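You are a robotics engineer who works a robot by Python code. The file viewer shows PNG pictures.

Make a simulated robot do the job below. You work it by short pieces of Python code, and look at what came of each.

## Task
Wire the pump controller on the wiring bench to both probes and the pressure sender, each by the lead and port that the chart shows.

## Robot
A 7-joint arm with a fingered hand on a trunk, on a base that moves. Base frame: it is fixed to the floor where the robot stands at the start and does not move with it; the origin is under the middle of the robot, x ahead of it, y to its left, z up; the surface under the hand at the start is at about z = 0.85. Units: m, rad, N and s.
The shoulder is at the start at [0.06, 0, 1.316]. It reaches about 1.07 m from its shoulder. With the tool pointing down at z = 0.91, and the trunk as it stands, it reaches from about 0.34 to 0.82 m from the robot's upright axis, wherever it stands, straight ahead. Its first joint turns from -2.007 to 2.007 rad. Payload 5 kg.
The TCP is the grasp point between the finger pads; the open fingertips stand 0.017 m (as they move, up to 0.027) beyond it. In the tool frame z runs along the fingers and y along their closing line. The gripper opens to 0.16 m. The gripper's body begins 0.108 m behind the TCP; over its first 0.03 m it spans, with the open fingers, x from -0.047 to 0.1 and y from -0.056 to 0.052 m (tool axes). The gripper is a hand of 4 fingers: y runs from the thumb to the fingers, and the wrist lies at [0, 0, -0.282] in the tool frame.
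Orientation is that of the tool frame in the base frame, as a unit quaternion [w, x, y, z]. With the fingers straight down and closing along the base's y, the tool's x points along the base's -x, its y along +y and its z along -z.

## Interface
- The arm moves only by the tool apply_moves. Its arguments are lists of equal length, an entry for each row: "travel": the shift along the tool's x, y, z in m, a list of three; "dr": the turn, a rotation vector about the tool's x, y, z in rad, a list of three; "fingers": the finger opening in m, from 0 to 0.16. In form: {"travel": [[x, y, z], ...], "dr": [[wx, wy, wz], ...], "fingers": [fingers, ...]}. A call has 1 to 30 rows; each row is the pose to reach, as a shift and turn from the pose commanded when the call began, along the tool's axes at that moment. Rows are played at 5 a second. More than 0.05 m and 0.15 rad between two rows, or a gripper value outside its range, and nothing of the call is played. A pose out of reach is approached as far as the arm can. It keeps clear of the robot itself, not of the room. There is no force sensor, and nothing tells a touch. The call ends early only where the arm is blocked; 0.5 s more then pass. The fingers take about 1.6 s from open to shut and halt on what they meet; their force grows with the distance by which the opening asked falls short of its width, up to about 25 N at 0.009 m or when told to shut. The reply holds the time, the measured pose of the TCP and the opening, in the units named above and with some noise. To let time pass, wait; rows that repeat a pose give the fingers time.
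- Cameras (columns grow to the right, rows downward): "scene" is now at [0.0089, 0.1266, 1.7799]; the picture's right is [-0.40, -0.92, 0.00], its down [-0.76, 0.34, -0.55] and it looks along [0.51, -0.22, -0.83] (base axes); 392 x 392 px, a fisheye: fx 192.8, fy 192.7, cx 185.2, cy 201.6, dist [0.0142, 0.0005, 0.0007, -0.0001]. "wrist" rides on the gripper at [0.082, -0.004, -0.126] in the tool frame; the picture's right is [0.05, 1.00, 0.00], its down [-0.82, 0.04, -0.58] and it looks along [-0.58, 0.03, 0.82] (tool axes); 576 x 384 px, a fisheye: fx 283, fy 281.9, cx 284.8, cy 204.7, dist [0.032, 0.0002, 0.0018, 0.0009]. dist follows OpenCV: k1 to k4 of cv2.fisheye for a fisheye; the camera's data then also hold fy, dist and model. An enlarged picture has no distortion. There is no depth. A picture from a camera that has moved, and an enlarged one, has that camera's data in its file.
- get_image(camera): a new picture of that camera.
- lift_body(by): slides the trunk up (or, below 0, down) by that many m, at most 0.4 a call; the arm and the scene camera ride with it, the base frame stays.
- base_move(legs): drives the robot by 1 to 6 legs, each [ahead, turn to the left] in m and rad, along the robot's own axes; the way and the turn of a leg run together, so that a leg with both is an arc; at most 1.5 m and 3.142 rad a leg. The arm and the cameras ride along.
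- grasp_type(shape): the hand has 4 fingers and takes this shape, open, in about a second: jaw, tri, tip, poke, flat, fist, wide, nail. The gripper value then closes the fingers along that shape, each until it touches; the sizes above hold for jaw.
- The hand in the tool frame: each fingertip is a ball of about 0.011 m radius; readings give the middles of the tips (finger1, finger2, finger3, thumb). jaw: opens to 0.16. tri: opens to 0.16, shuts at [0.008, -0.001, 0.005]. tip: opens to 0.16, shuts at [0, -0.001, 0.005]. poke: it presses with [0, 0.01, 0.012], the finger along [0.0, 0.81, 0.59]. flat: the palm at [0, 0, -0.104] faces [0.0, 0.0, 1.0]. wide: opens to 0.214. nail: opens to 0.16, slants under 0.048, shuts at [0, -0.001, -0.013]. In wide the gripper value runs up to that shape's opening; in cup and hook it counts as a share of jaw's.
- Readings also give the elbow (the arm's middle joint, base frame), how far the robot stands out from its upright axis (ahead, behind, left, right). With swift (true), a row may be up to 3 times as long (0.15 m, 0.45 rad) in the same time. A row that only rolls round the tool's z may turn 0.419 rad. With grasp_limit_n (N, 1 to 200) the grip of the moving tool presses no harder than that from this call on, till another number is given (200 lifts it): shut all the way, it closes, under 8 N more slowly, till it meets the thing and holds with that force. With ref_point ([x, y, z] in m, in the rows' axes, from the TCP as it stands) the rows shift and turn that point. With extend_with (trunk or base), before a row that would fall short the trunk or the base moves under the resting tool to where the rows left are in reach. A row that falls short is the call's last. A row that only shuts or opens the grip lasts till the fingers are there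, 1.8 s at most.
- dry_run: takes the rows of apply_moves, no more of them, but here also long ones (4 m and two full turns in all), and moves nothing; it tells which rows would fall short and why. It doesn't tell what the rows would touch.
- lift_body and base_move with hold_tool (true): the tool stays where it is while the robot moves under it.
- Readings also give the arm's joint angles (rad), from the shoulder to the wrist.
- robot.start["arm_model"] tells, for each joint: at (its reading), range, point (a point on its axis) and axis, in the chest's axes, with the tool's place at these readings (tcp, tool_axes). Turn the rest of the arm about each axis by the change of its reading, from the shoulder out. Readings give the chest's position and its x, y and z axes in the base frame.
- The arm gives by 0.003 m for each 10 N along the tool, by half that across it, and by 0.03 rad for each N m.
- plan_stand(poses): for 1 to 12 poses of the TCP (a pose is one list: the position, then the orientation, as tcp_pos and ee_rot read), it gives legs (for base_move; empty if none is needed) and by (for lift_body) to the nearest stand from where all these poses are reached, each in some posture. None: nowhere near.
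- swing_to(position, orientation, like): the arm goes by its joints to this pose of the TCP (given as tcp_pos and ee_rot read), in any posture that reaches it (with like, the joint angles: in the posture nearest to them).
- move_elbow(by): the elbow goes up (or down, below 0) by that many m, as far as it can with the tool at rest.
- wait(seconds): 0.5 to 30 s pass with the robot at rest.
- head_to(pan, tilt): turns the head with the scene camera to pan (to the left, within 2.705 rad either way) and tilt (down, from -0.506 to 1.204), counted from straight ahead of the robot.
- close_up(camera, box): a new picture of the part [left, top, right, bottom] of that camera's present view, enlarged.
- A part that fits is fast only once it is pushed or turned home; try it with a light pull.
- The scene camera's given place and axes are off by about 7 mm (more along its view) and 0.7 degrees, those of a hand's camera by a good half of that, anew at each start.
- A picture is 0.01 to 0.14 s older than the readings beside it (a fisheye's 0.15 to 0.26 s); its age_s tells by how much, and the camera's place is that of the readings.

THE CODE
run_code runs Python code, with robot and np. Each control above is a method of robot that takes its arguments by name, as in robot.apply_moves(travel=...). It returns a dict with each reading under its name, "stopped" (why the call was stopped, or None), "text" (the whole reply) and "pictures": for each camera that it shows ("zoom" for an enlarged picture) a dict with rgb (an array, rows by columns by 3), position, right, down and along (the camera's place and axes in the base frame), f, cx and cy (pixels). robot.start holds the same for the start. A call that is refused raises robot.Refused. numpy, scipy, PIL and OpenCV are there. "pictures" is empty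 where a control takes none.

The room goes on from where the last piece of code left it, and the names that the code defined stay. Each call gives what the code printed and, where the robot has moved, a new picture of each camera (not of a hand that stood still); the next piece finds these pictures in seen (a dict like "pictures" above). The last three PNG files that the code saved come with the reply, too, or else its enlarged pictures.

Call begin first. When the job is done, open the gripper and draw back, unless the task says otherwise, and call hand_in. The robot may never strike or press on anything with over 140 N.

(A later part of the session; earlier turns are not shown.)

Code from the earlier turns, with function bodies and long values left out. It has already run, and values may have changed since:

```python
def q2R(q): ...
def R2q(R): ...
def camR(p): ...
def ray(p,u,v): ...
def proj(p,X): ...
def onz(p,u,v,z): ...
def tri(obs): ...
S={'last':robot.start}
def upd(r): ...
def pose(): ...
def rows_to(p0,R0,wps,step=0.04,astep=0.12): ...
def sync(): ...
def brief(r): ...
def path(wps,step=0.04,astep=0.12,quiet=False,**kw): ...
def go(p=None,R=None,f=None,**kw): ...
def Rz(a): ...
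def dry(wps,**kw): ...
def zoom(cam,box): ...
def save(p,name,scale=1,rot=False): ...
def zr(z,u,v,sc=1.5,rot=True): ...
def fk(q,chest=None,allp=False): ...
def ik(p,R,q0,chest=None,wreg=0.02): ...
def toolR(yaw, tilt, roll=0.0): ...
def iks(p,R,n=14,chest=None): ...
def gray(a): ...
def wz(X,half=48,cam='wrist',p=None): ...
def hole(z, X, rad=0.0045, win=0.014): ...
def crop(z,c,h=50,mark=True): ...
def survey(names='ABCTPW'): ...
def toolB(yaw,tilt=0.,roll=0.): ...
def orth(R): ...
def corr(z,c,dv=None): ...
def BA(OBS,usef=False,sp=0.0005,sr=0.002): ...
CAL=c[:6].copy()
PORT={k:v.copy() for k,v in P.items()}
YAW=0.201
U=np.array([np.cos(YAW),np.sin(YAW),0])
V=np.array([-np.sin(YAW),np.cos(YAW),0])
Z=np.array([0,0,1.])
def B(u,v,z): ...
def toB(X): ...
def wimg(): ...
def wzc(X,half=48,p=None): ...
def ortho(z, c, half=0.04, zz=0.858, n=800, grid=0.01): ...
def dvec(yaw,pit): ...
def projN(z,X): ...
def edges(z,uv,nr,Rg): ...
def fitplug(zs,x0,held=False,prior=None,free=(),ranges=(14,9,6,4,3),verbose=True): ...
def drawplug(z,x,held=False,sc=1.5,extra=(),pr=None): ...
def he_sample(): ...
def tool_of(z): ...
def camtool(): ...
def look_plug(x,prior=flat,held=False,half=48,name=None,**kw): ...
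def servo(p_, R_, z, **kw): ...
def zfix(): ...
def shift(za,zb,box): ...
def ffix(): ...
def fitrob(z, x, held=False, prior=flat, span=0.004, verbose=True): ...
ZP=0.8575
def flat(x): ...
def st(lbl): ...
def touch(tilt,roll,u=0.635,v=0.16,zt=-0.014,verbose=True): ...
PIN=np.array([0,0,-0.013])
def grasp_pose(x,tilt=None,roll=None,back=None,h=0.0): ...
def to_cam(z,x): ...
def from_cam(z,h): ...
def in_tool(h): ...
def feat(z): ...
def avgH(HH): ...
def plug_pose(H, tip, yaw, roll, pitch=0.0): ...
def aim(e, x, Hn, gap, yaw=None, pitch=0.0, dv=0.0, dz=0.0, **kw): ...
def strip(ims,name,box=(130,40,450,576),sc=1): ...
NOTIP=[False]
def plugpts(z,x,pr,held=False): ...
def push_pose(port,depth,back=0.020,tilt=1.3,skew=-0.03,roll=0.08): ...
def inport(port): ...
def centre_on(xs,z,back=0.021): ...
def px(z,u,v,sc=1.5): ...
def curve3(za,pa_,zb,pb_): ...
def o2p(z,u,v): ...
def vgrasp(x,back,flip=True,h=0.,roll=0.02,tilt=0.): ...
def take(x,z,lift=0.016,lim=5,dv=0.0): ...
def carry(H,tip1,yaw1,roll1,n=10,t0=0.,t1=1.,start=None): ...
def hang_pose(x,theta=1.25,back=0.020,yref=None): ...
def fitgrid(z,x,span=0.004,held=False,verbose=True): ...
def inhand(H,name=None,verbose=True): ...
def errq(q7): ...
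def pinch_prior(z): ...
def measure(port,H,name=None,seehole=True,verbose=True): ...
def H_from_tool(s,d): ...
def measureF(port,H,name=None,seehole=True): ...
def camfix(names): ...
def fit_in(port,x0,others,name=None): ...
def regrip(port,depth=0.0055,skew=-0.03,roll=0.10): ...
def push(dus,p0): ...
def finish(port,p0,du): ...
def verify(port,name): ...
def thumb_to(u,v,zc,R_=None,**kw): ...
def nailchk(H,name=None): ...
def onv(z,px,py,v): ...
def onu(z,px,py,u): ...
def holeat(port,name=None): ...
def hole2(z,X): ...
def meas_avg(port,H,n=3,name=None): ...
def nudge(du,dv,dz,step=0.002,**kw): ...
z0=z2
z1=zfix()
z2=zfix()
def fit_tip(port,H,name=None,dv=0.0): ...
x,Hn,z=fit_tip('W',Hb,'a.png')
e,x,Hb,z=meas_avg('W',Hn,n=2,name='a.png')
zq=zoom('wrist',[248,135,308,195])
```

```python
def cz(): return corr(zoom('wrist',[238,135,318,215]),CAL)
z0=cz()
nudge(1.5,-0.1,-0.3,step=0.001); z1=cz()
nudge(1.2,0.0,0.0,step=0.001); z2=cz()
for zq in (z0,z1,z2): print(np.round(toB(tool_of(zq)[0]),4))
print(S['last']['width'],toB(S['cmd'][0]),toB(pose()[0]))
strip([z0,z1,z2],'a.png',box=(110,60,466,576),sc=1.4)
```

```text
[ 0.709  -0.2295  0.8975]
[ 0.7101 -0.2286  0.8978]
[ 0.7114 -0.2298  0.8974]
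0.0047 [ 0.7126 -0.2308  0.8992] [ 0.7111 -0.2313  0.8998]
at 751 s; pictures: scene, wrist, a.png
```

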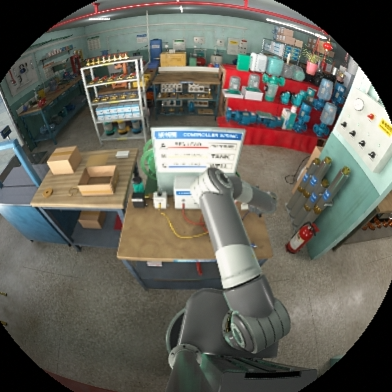

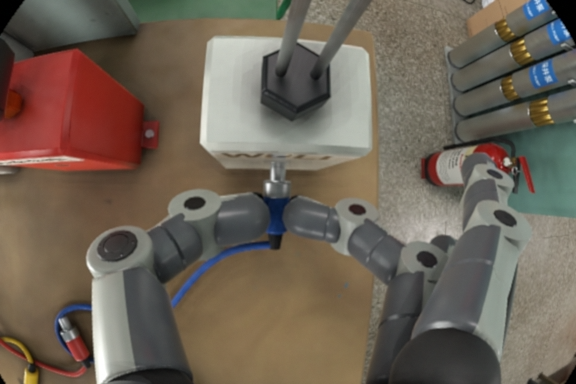

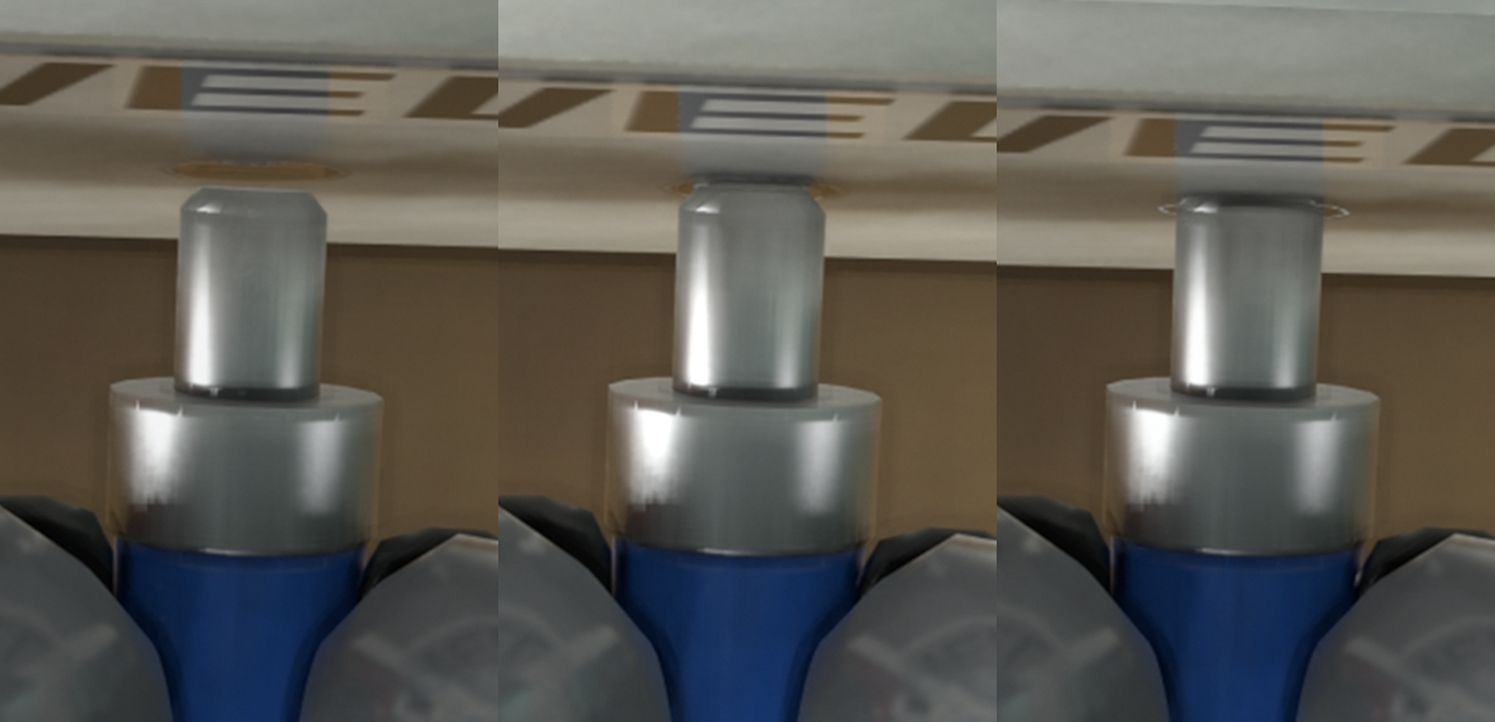

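```python
z0=z2
nudge(1.2,0.0,0.3,step=0.001); z1=cz()
nudge(1.2,0.0,0.3,step=0.001); z2=cz()
for zq in (z0,z1,z2): print(np.round(toB(tool_of(zq)[0]),4))
print(S['last']['width'],toB(S['cmd'][0]),toB(pose()[0]))
strip([z0,z1,z2],'a.png',box=(110,60,466,576),sc=1.4)
```

```text
[ 0.7114 -0.2298  0.8974]
[ 0.7135 -0.2296  0.9   ]
[ 0.7141 -0.2299  0.8985]
0.0047 [ 0.715  -0.2308  0.8998] [ 0.7139 -0.2312  0.8995]
at 755 s; pictures: scene, wrist, a.png
```

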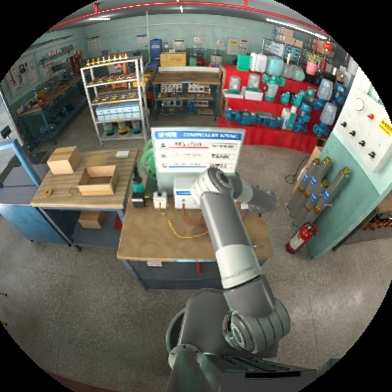

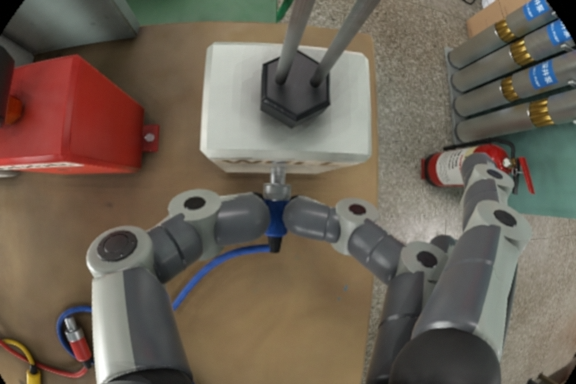

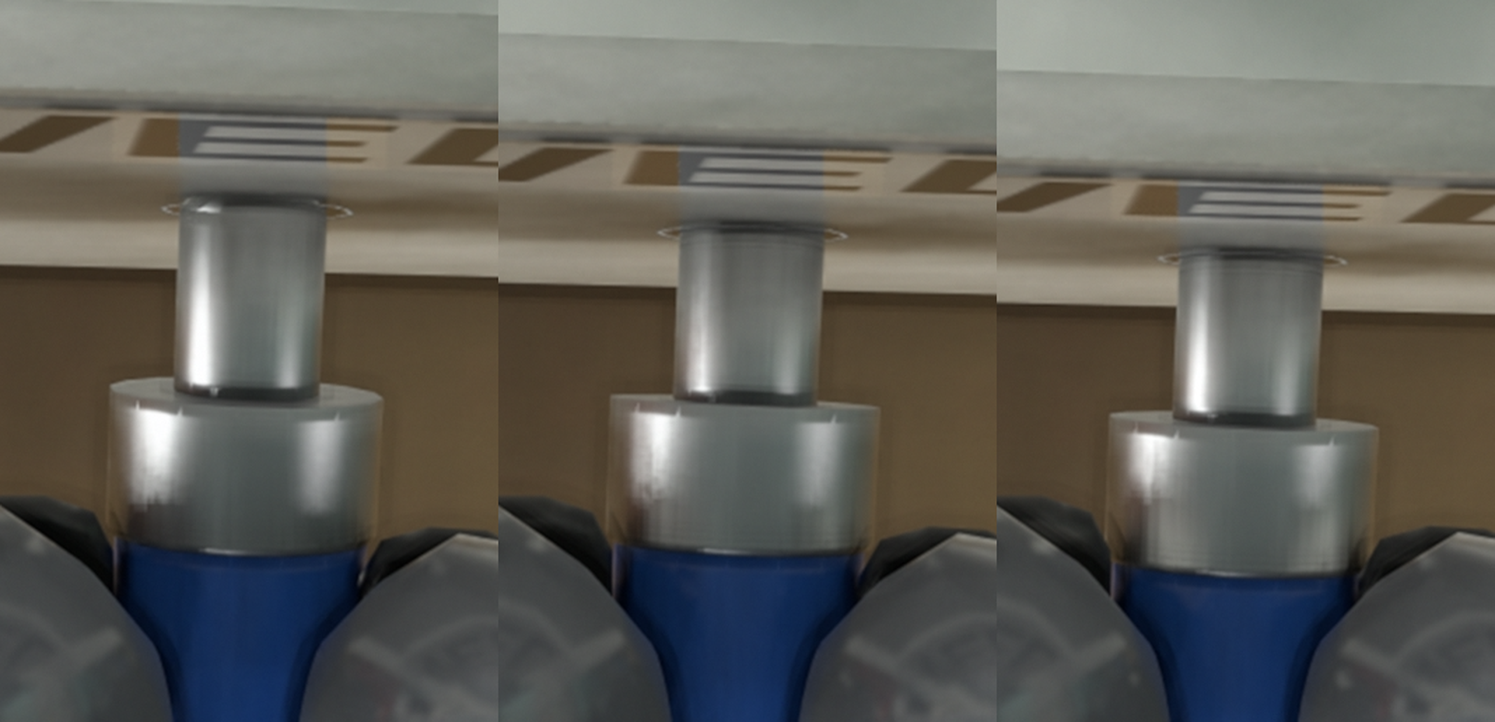

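```python
z0=zfix()
r=go(f=0.0,grasp_limit_n=12,quiet=True); r=upd(robot.wait(seconds=0.8)); print(r['width'],r['fingertips']); z1=zfix()
nudge(1.5,0.0,0.0,step=0.001); z2=zfix()
for zq in (z0,z1,z2): print(np.round(toB(tool_of(zq)[0]),4))
print(S['last']['width'],toB(S['cmd'][0]),toB(pose()[0]))
strip([z0,z1,z2],'a.png',box=(100,80,476,576),sc=1.3)
```

```text
0.0046 [[0.0299, 0.0986, 0.0036], [-0.0001, 0.0122, -0.0115], [-0.0301, 0.0976, 0.0036], [0.0, -0.0172, -0.0145]]
[ 0.7141 -0.2299  0.8985]
[ 0.7142 -0.2299  0.8985]
[ 0.7139 -0.2305  0.8989]
0.0037 [ 0.7165 -0.2308  0.8998] [ 0.715  -0.2297  0.8993]
at 758 s; pictures: scene, wrist, a.png
```

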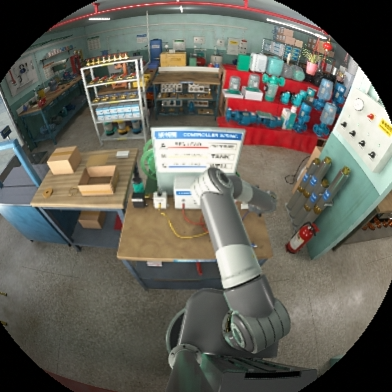

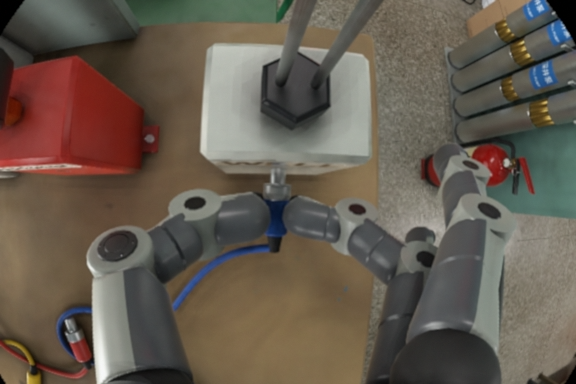

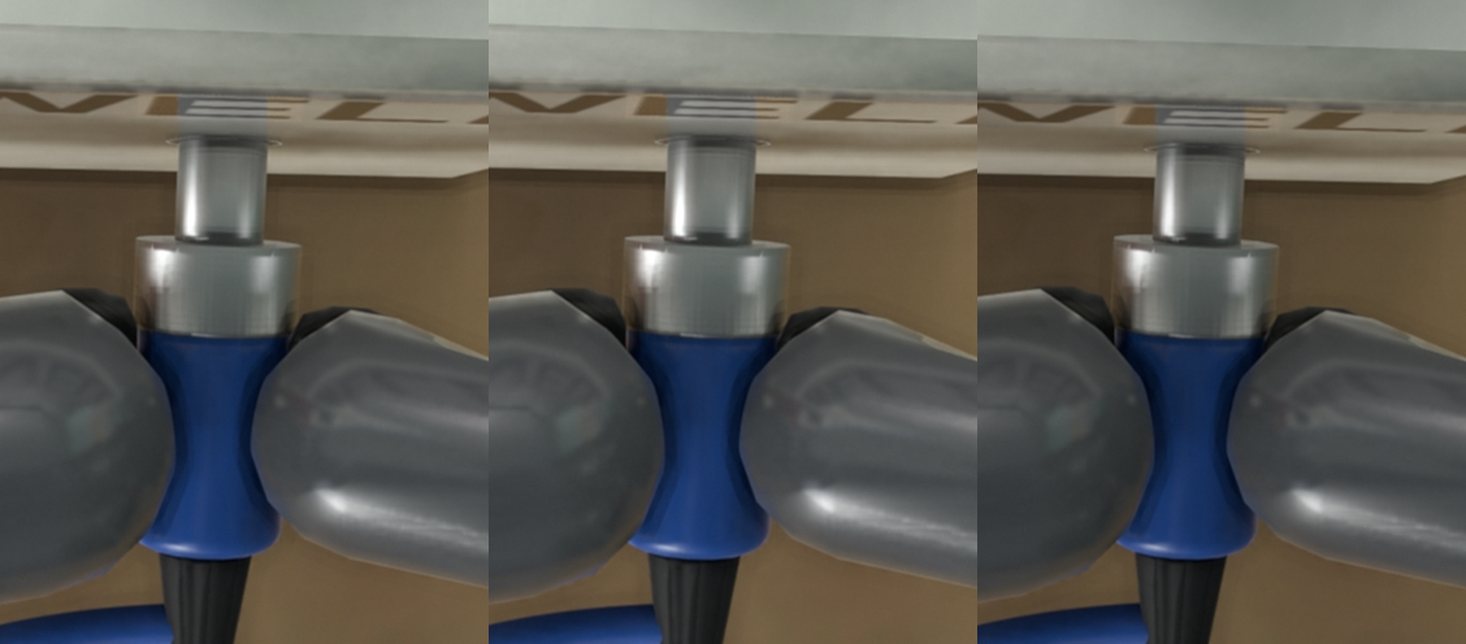

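```python
z0=z2
nudge(1.6,0.0,0.0,step=0.001,grasp_limit_n=16); z1=zfix(); print(S['last']['width'])
nudge(1.6,0.0,0.0,step=0.001); z2=zfix()
for zq in (z0,z1,z2): print(np.round(toB(tool_of(zq)[0]),4))
print(S['last']['width'],toB(S['cmd'][0]),toB(pose()[0]))
strip([z0,z1,z2],'a.png',box=(100,80,476,576),sc=1.3)
```

```text
0.0037
[ 0.7139 -0.2305  0.8989]
[ 0.7154 -0.2291  0.8985]
[ 0.7195 -0.2294  0.9003]
0.0032 [ 0.7197 -0.2308  0.8998] [ 0.7205 -0.2297  0.8996]
at 761 s; pictures: scene, wrist, a.png
```

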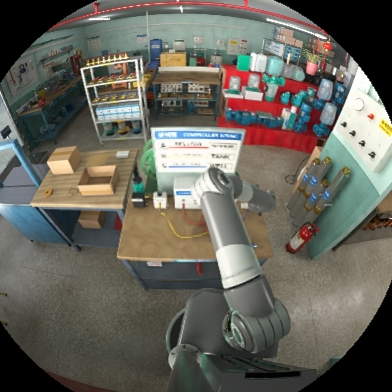

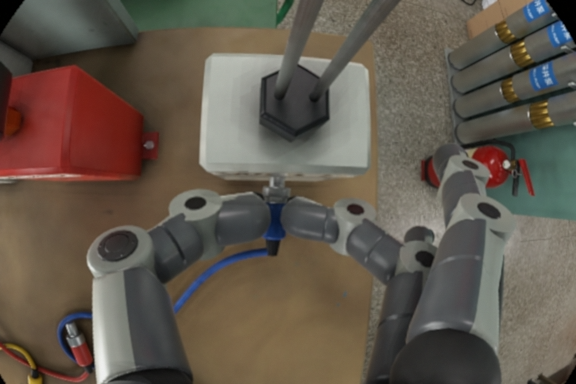

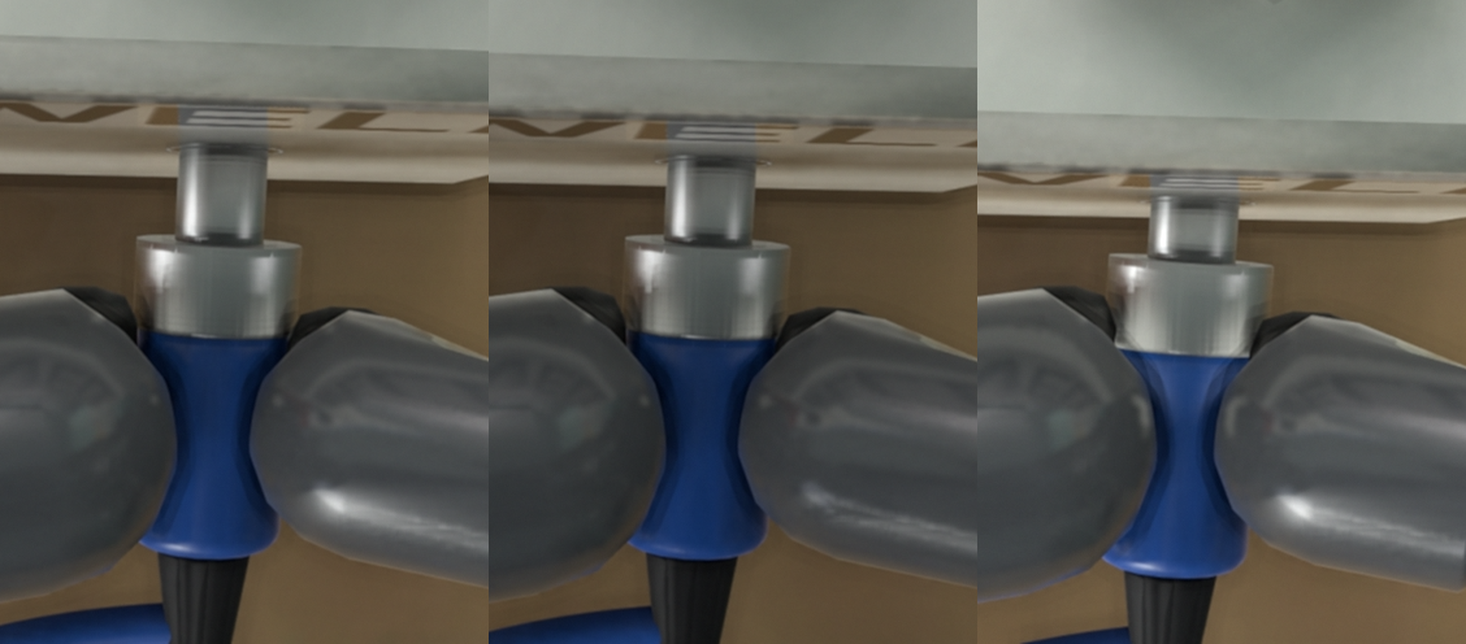

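```python
z0=z2
nudge(-0.5,0,0)
r=go(f=0.026,quiet=True,grasp_limit_n=200); r=upd(robot.wait(seconds=0.9)); z1=zfix(); print(r['width'])
go(S['cmd'][0]+Z*0.012-U*0.006,step=0.004,quiet=True); go(S['cmd'][0]+Z*0.03-U*0.05,step=0.015,quiet=True); upd(robot.wait(seconds=0.6))
z=feat(wzc(PORT['W']-U*0.02)); NOTIP[0]=True; xW=fitrob(z,np.r_[PORT['W']-U*0.005,YAW,0],prior=inport('W'),span=0.003); NOTIP[0]=False
strip([z0,z1,z],'a.png',box=(100,80,476,576),sc=1.3)
z=wimg(); save(z,'w0.png',2)
```

```text
0.0251
shoulder(uvz) [ 0.7279 -0.2291  0.8997] yaw-bench -0.046 pitch 0.000 med res 0.47 n 59 sd [0.  0.1 0.  2.9 1. ] {}
at 767 s; pictures: scene, wrist, a.png, w0.png
```

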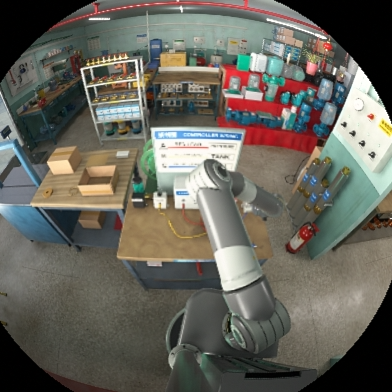

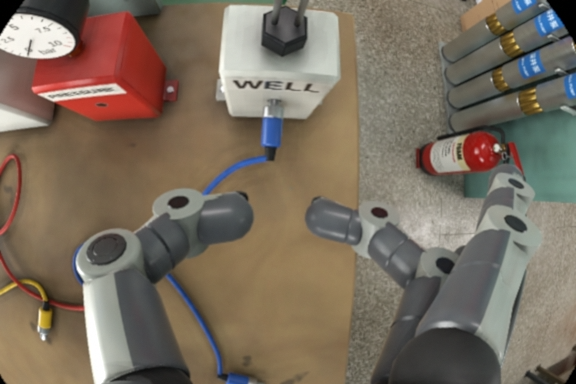

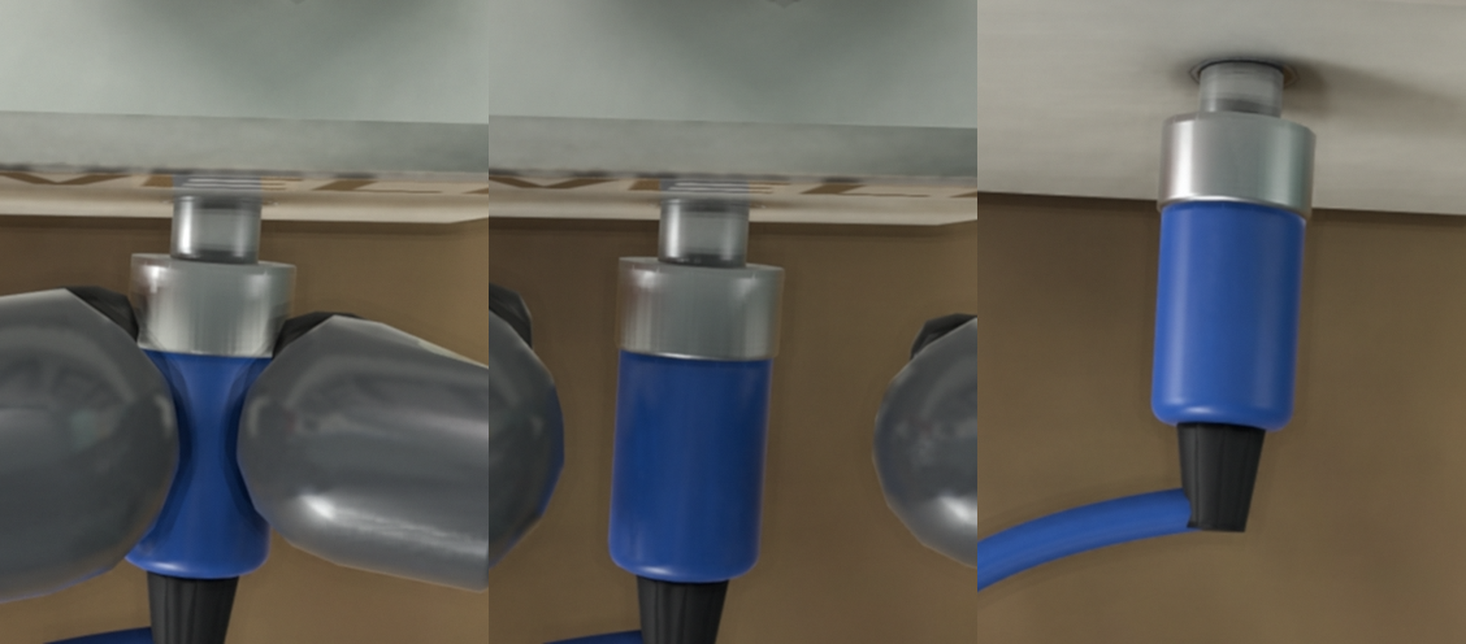

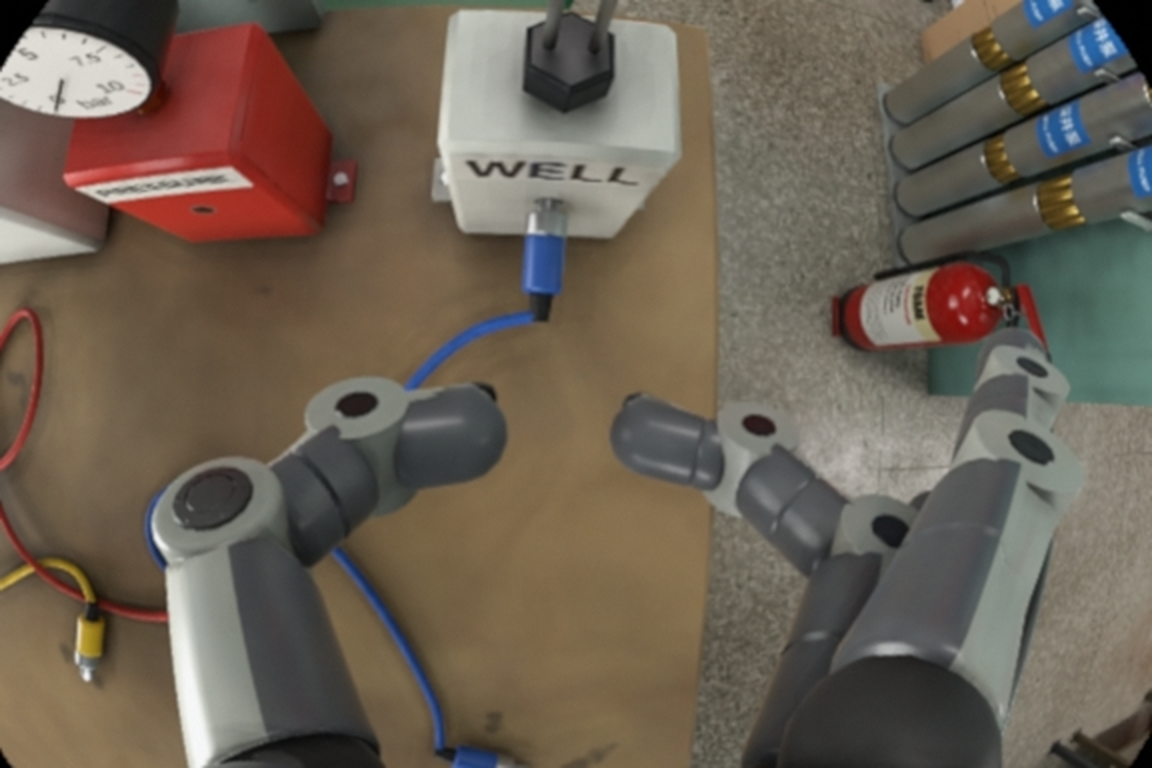

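```python
wp=[(B(0.60,-0.20,0.99),toolR(YAW,0.5,0.1)),(B(0.57,0.0,1.02),toolR(YAW,0.45,0.0))]
print(dry(wp)); path([(p,R,0.16) for p,R in wp]); r=upd(robot.wait(seconds=1.0)); print(r['joint angles'])
z=wimg(); save(z,'w0.png',2); save(ortho(z,[0.57,0.02],0.30,0.855,1200,0.05)[200:950],'o.png')
```

```text
every row is in reach
fingertips at the last pose, as now bent (base frame): [[0.603, -0.004, 1.046], [0.558, 0.09, 1.03], [0.551, -0.016, 1.02], [0.548, 0.138, 1.031]]
t 769.7 pos [0.5588 0.1136 1.0193] err(mm) [ 0.3 -0.2 -0.7] rot err [-0.002 -0.    -0.002] w 0.1588 stopped None
[-1.223, 0.89, -1.143, 2.306, 1.634, 0.803, -0.086]
at 771 s; pictures: scene, wrist, w0.png, o.png
```

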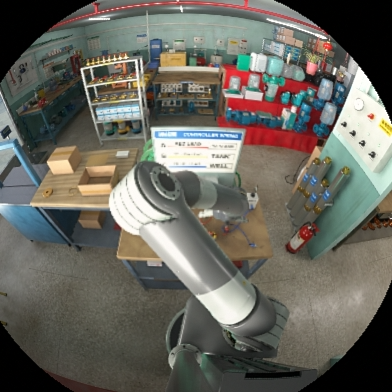

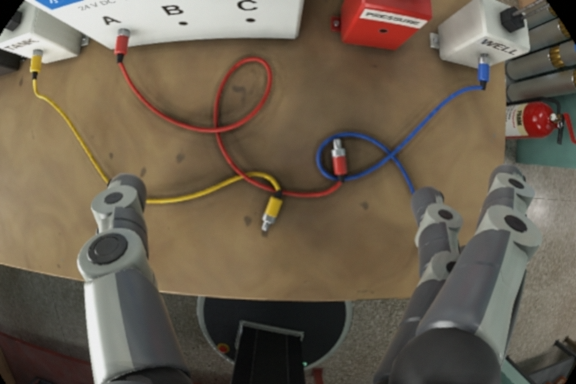

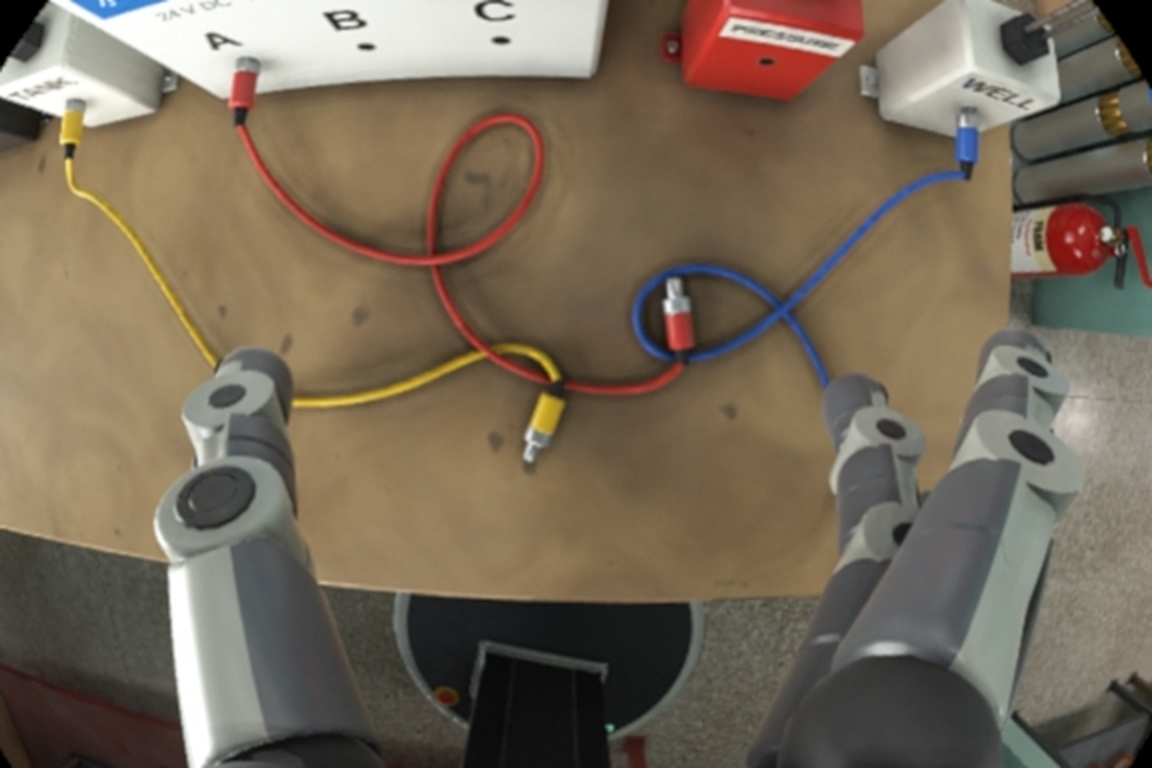

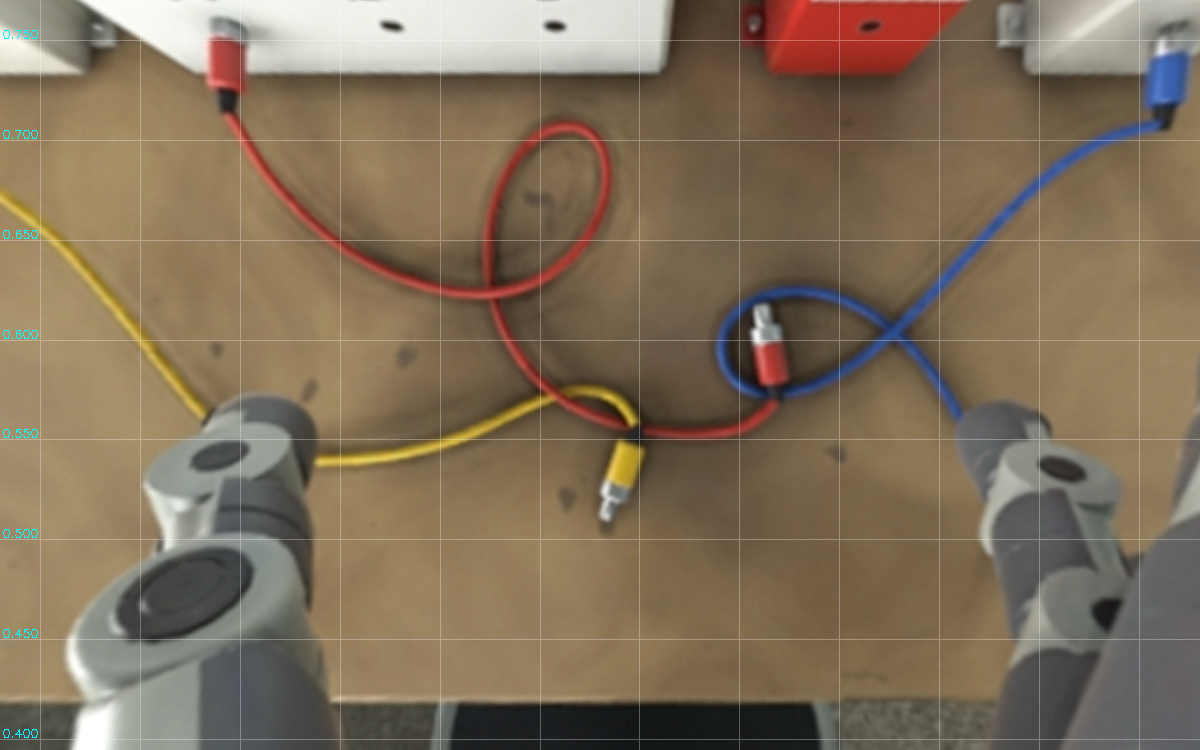

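```python
xy=np.r_[B(0.520,0.034,ZP),YAW+2.85,0]
z=feat(wzc(xy[:3],half=40)); xy=fitrob(z,xy,span=0.006); save(drawplug(z,xy,False),'b.png')
p_,R_=vgrasp(xy,0.013,True,h=0.05,roll=0.05)
print(dry([(p_,R_),(p_-Z*0.05,R_)]))
r=go(p_,R_,0.023); r=upd(robot.wait(seconds=1.2)); print(r['joint angles'],r['width'])
z=feat(wzc(xy[:3],half=60)); xy=fitrob(z,xy); save(drawplug(z,xy,False),'a.png')
save(wimg(),'w0.png',2)
```

```text
shoulder(uvz) [-4.6432  2.0465  0.8572] yaw-bench 2.795 pitch -0.000 med res 0.00 n 2 sd [31622776.6 31622776.6        0.  31622776.6        0.5] {}
Traceback (most recent call last):
  File "code141", line 5, in <module>
    print(dry([(p_,R_),(p_-Z*0.05,R_)]))
          ~~~^^^^^^^^^^^^^^^^^^^^^^^^^^
  File "code3", line 48, in dry
    r=robot.dry_run(travel=T,dr=D,fingers=[S['f']]*len(T),**kw); return r['text']
Refused: -4.7355140788423595 is not a number from -1.5 to 1.5
at 771 s; pictures: b.png
```

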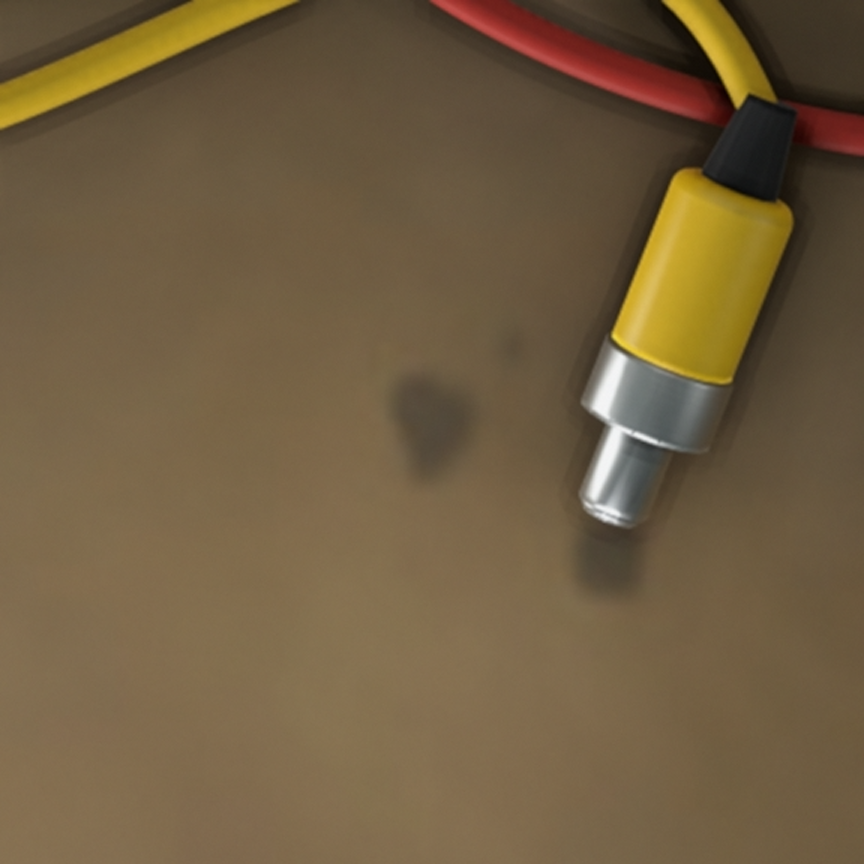

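```python
def fitok(z,x,span=0.004,tol=0.01,**kw):
    y=fitrob(z,x,span=span,**kw)
    assert np.linalg.norm(y[:3]-x[:3])<tol and abs(y[3]-x[3])<0.35,'fit ran away'
    return y
xy=np.r_[B(0.520,0.013,ZP),YAW+2.82,0]
z=feat(wzc(xy[:3],half=40)); xy=fitok(z,xy,span=0.006); save(drawplug(z,xy,False),'b.png')
p_,R_=vgrasp(xy,0.013,True,h=0.05,roll=0.05)
t=dry([(p_,R_),(p_-Z*0.05,R_)]); print(t); assert 'every row' in t
r=go(p_,R_,0.023); r=upd(robot.wait(seconds=1.2)); print(r['joint angles'],r['width'])
z=feat(wzc(xy[:3],half=60)); xy=fitok(z,xy); save(drawplug(z,xy,False),'a.png')
save(wimg(),'w0.png',2)
```

```text
shoulder(uvz) [0.5213 0.0127 0.8572] yaw-bench 2.794 pitch -0.000 med res 0.97 n 89 sd [0.  0.1 0.  3.8 0.5] {}
every row is in reach
fingertips at the last pose, as now bent (base frame): [[0.533, -0.012, 0.871], [0.508, 0.025, 0.848], [0.473, -0.005, 0.871], [0.535, 0.206, 0.841]]
t 772.1 pos [0.5201 0.1148 0.9003] err(mm) [-1.   0.9  0.1] rot err [ 0.002  0.002 -0.004] w 0.0837 stopped None
[-1.075, 1.183, -0.986, 1.983, 1.059, 1.028, 0.75] 0.0235
shoulder(uvz) [0.521  0.0127 0.8572] yaw-bench 2.799 pitch 0.000 med res 0.57 n 83 sd [0.  0.  0.  2.7 0.5] {}
at 774 s; pictures: scene, wrist, b.png, a.png, w0.png
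```

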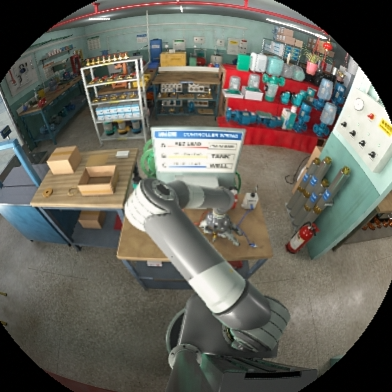

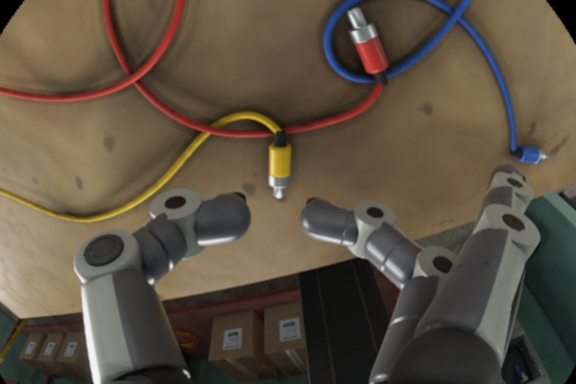

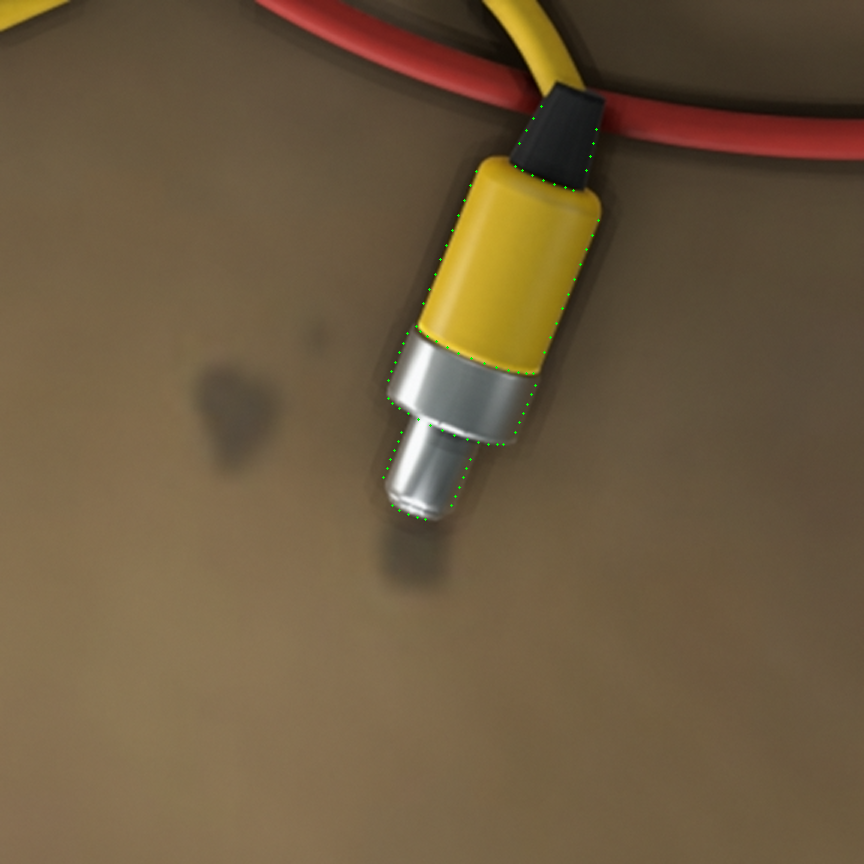

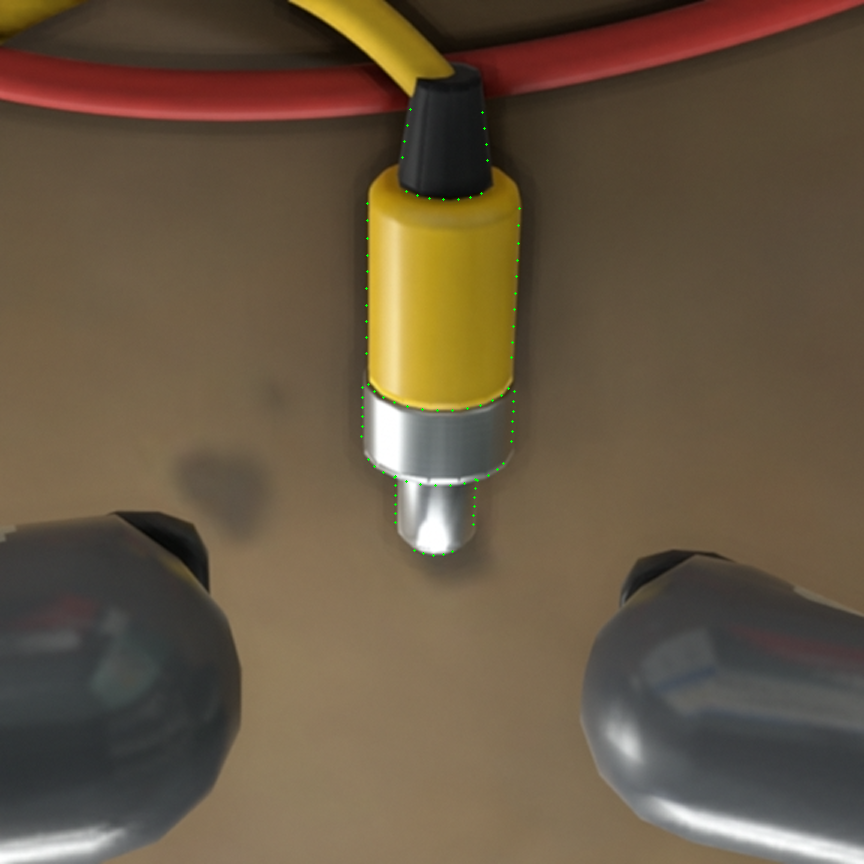

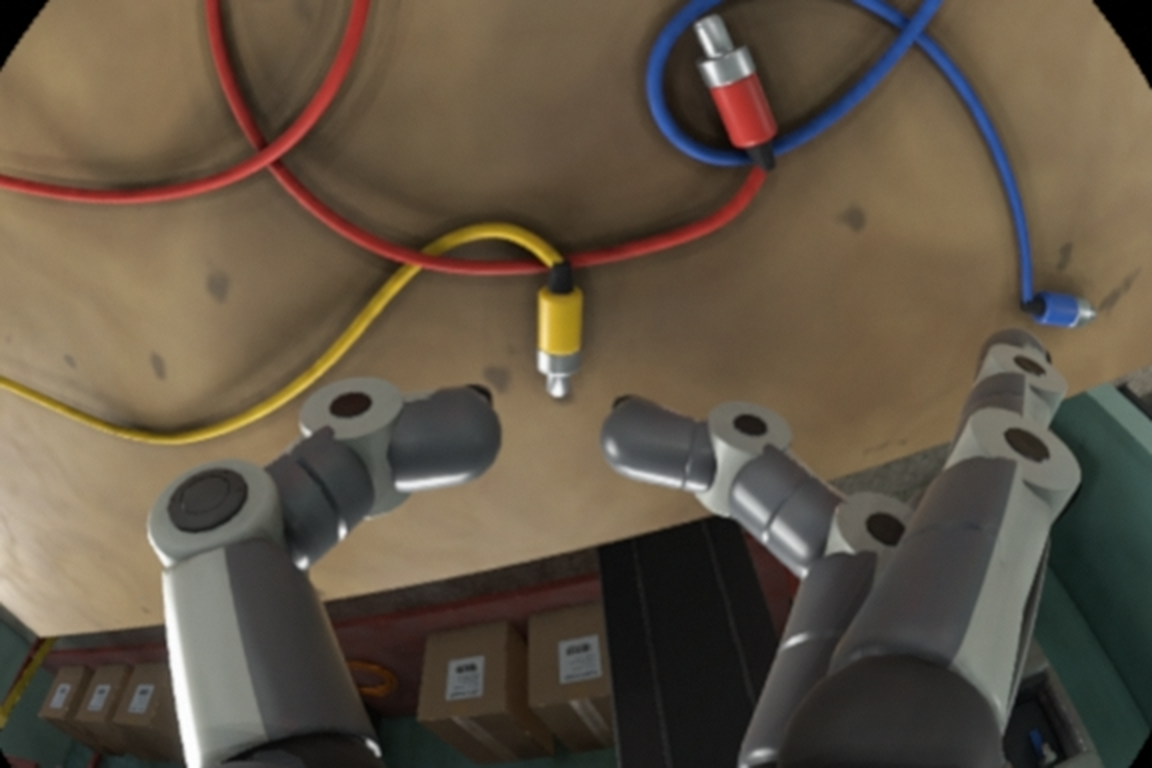

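```python
def vtake(x,z,back=0.013,flip=True,roll=0.05,lim=4,lift=0.012):
    p_,R_=vgrasp(x,back,flip,h=0.012,roll=roll); servo(p_,R_,z,step=0.012,quiet=True); r=upd(robot.wait(seconds=0.5))
    z=feat(zfix()); x=fitok(z,x,span=0.002)
    p_,R_=vgrasp(x,back,flip,h=0.0,roll=roll); servo(p_,R_,z,step=0.004); r=upd(robot.wait(seconds=0.5)); z0=zfix()
    pt,Rt=tool_of(z0); print([np.round(toB(pt+Rt@np.array(ft)),4) for ft in r['fingertips']])
    r=go(f=0.0,grasp_limit_n=lim,quiet=True); r=upd(robot.wait(seconds=0.8)); print(r['width'],r['fingertips']); z1=feat(zfix())
    x1=fitrob(z1,x,held=True,prior=flat,span=0.003); H1=to_cam(z1,x1)
    go(S['cmd'][0]+Z*lift,step=0.006,quiet=True); r=upd(robot.wait(seconds=0.6)); print(r['width']); z2=feat(zfix())
    strip([z0,z1,z2],'a.png',box=(60,0,516,576))
    return H1
Hy=vtake(xy,z)
```

```text
shoulder(uvz) [0.5195 0.0126 0.8572] yaw-bench 2.794 pitch 0.000 med res 0.72 n 76 sd [0.  0.  0.  2.5 0.5] {}
t 776.7 pos [0.5199 0.1127 0.8512] err(mm) [ 0.4 -0.2  0.4] rot err [0.004 0.002 0.001] w 0.0236 stopped None
[array([ 0.5186, -0.1145,  0.8689]), array([ 0.5246, -0.0101,  0.8635]), array([ 0.4631, -0.0908,  0.8665]), array([0.5394, 0.0333, 0.8636])]
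0.0085 [[0.03, 0.1081, -0.0016], [-0.0001, 0.0134, -0.0121], [-0.0301, 0.1072, -0.0025], [-0.0003, -0.0179, -0.0137]]
shoulder(uvz) [0.5217 0.0144 0.8575] yaw-bench 2.787 pitch 0.000 med res 0.53 n 43 sd [0.  0.  0.  1.9 0.5] {}
0.0064
at 781 s; pictures: scene, wrist, a.png
```

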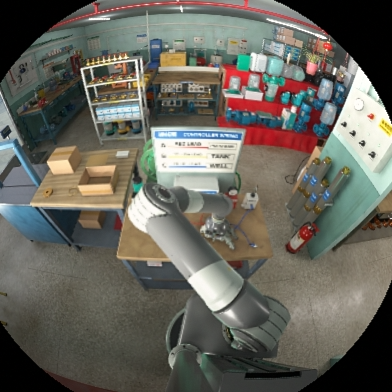

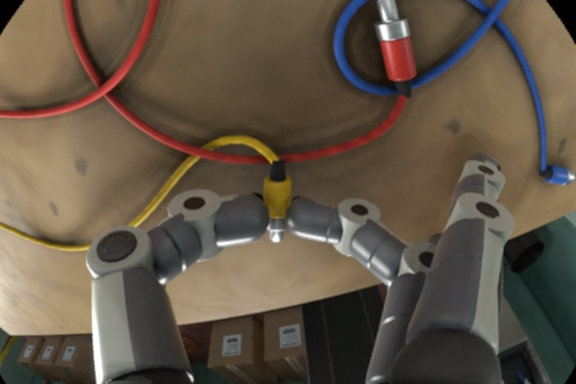

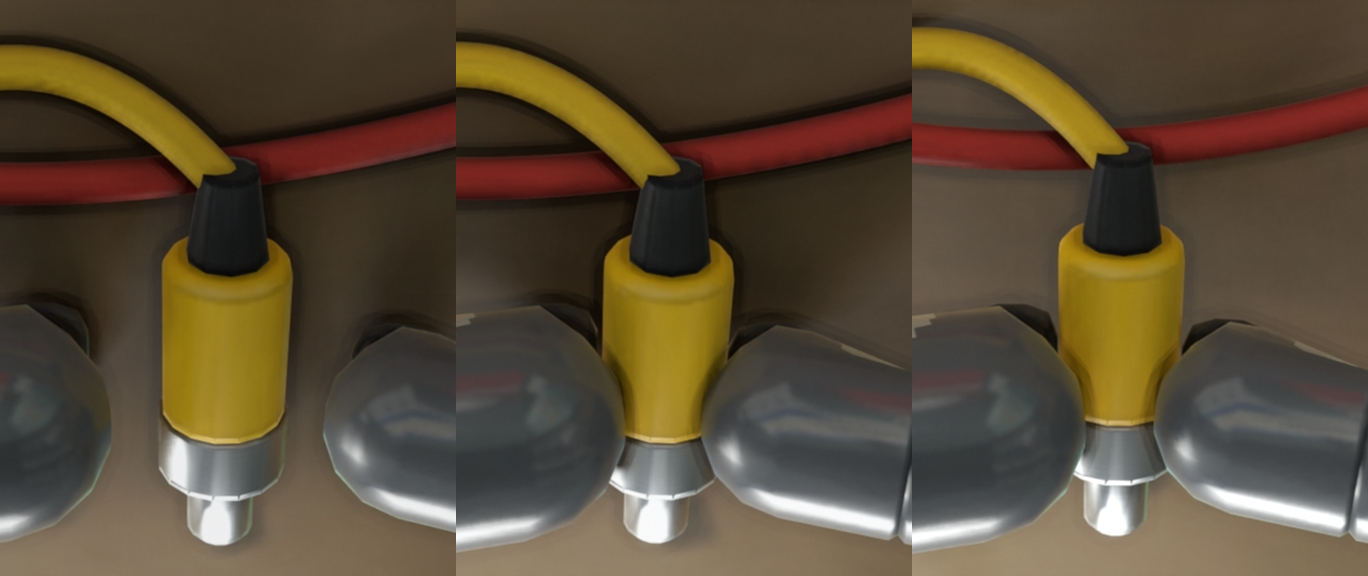

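```python
z0=zfix()
go(S['cmd'][0]+Z*0.03,step=0.008,quiet=True); r=upd(robot.wait(seconds=0.5)); print(r['width']); z1=zfix()
go(B(0.48,0.07,0.905),toolR(YAW-0.3,0,0.05),step=0.01,quiet=True); r=upd(robot.wait(seconds=0.5)); print(r['width']); z2=zfix()
strip([z0,z1,z2],'a.png',box=(60,0,516,576)); save(wimg(),'w0.png',2)
```

```text
0.0064
0.0064
at 786 s; pictures: scene, wrist, a.png, w0.png
```

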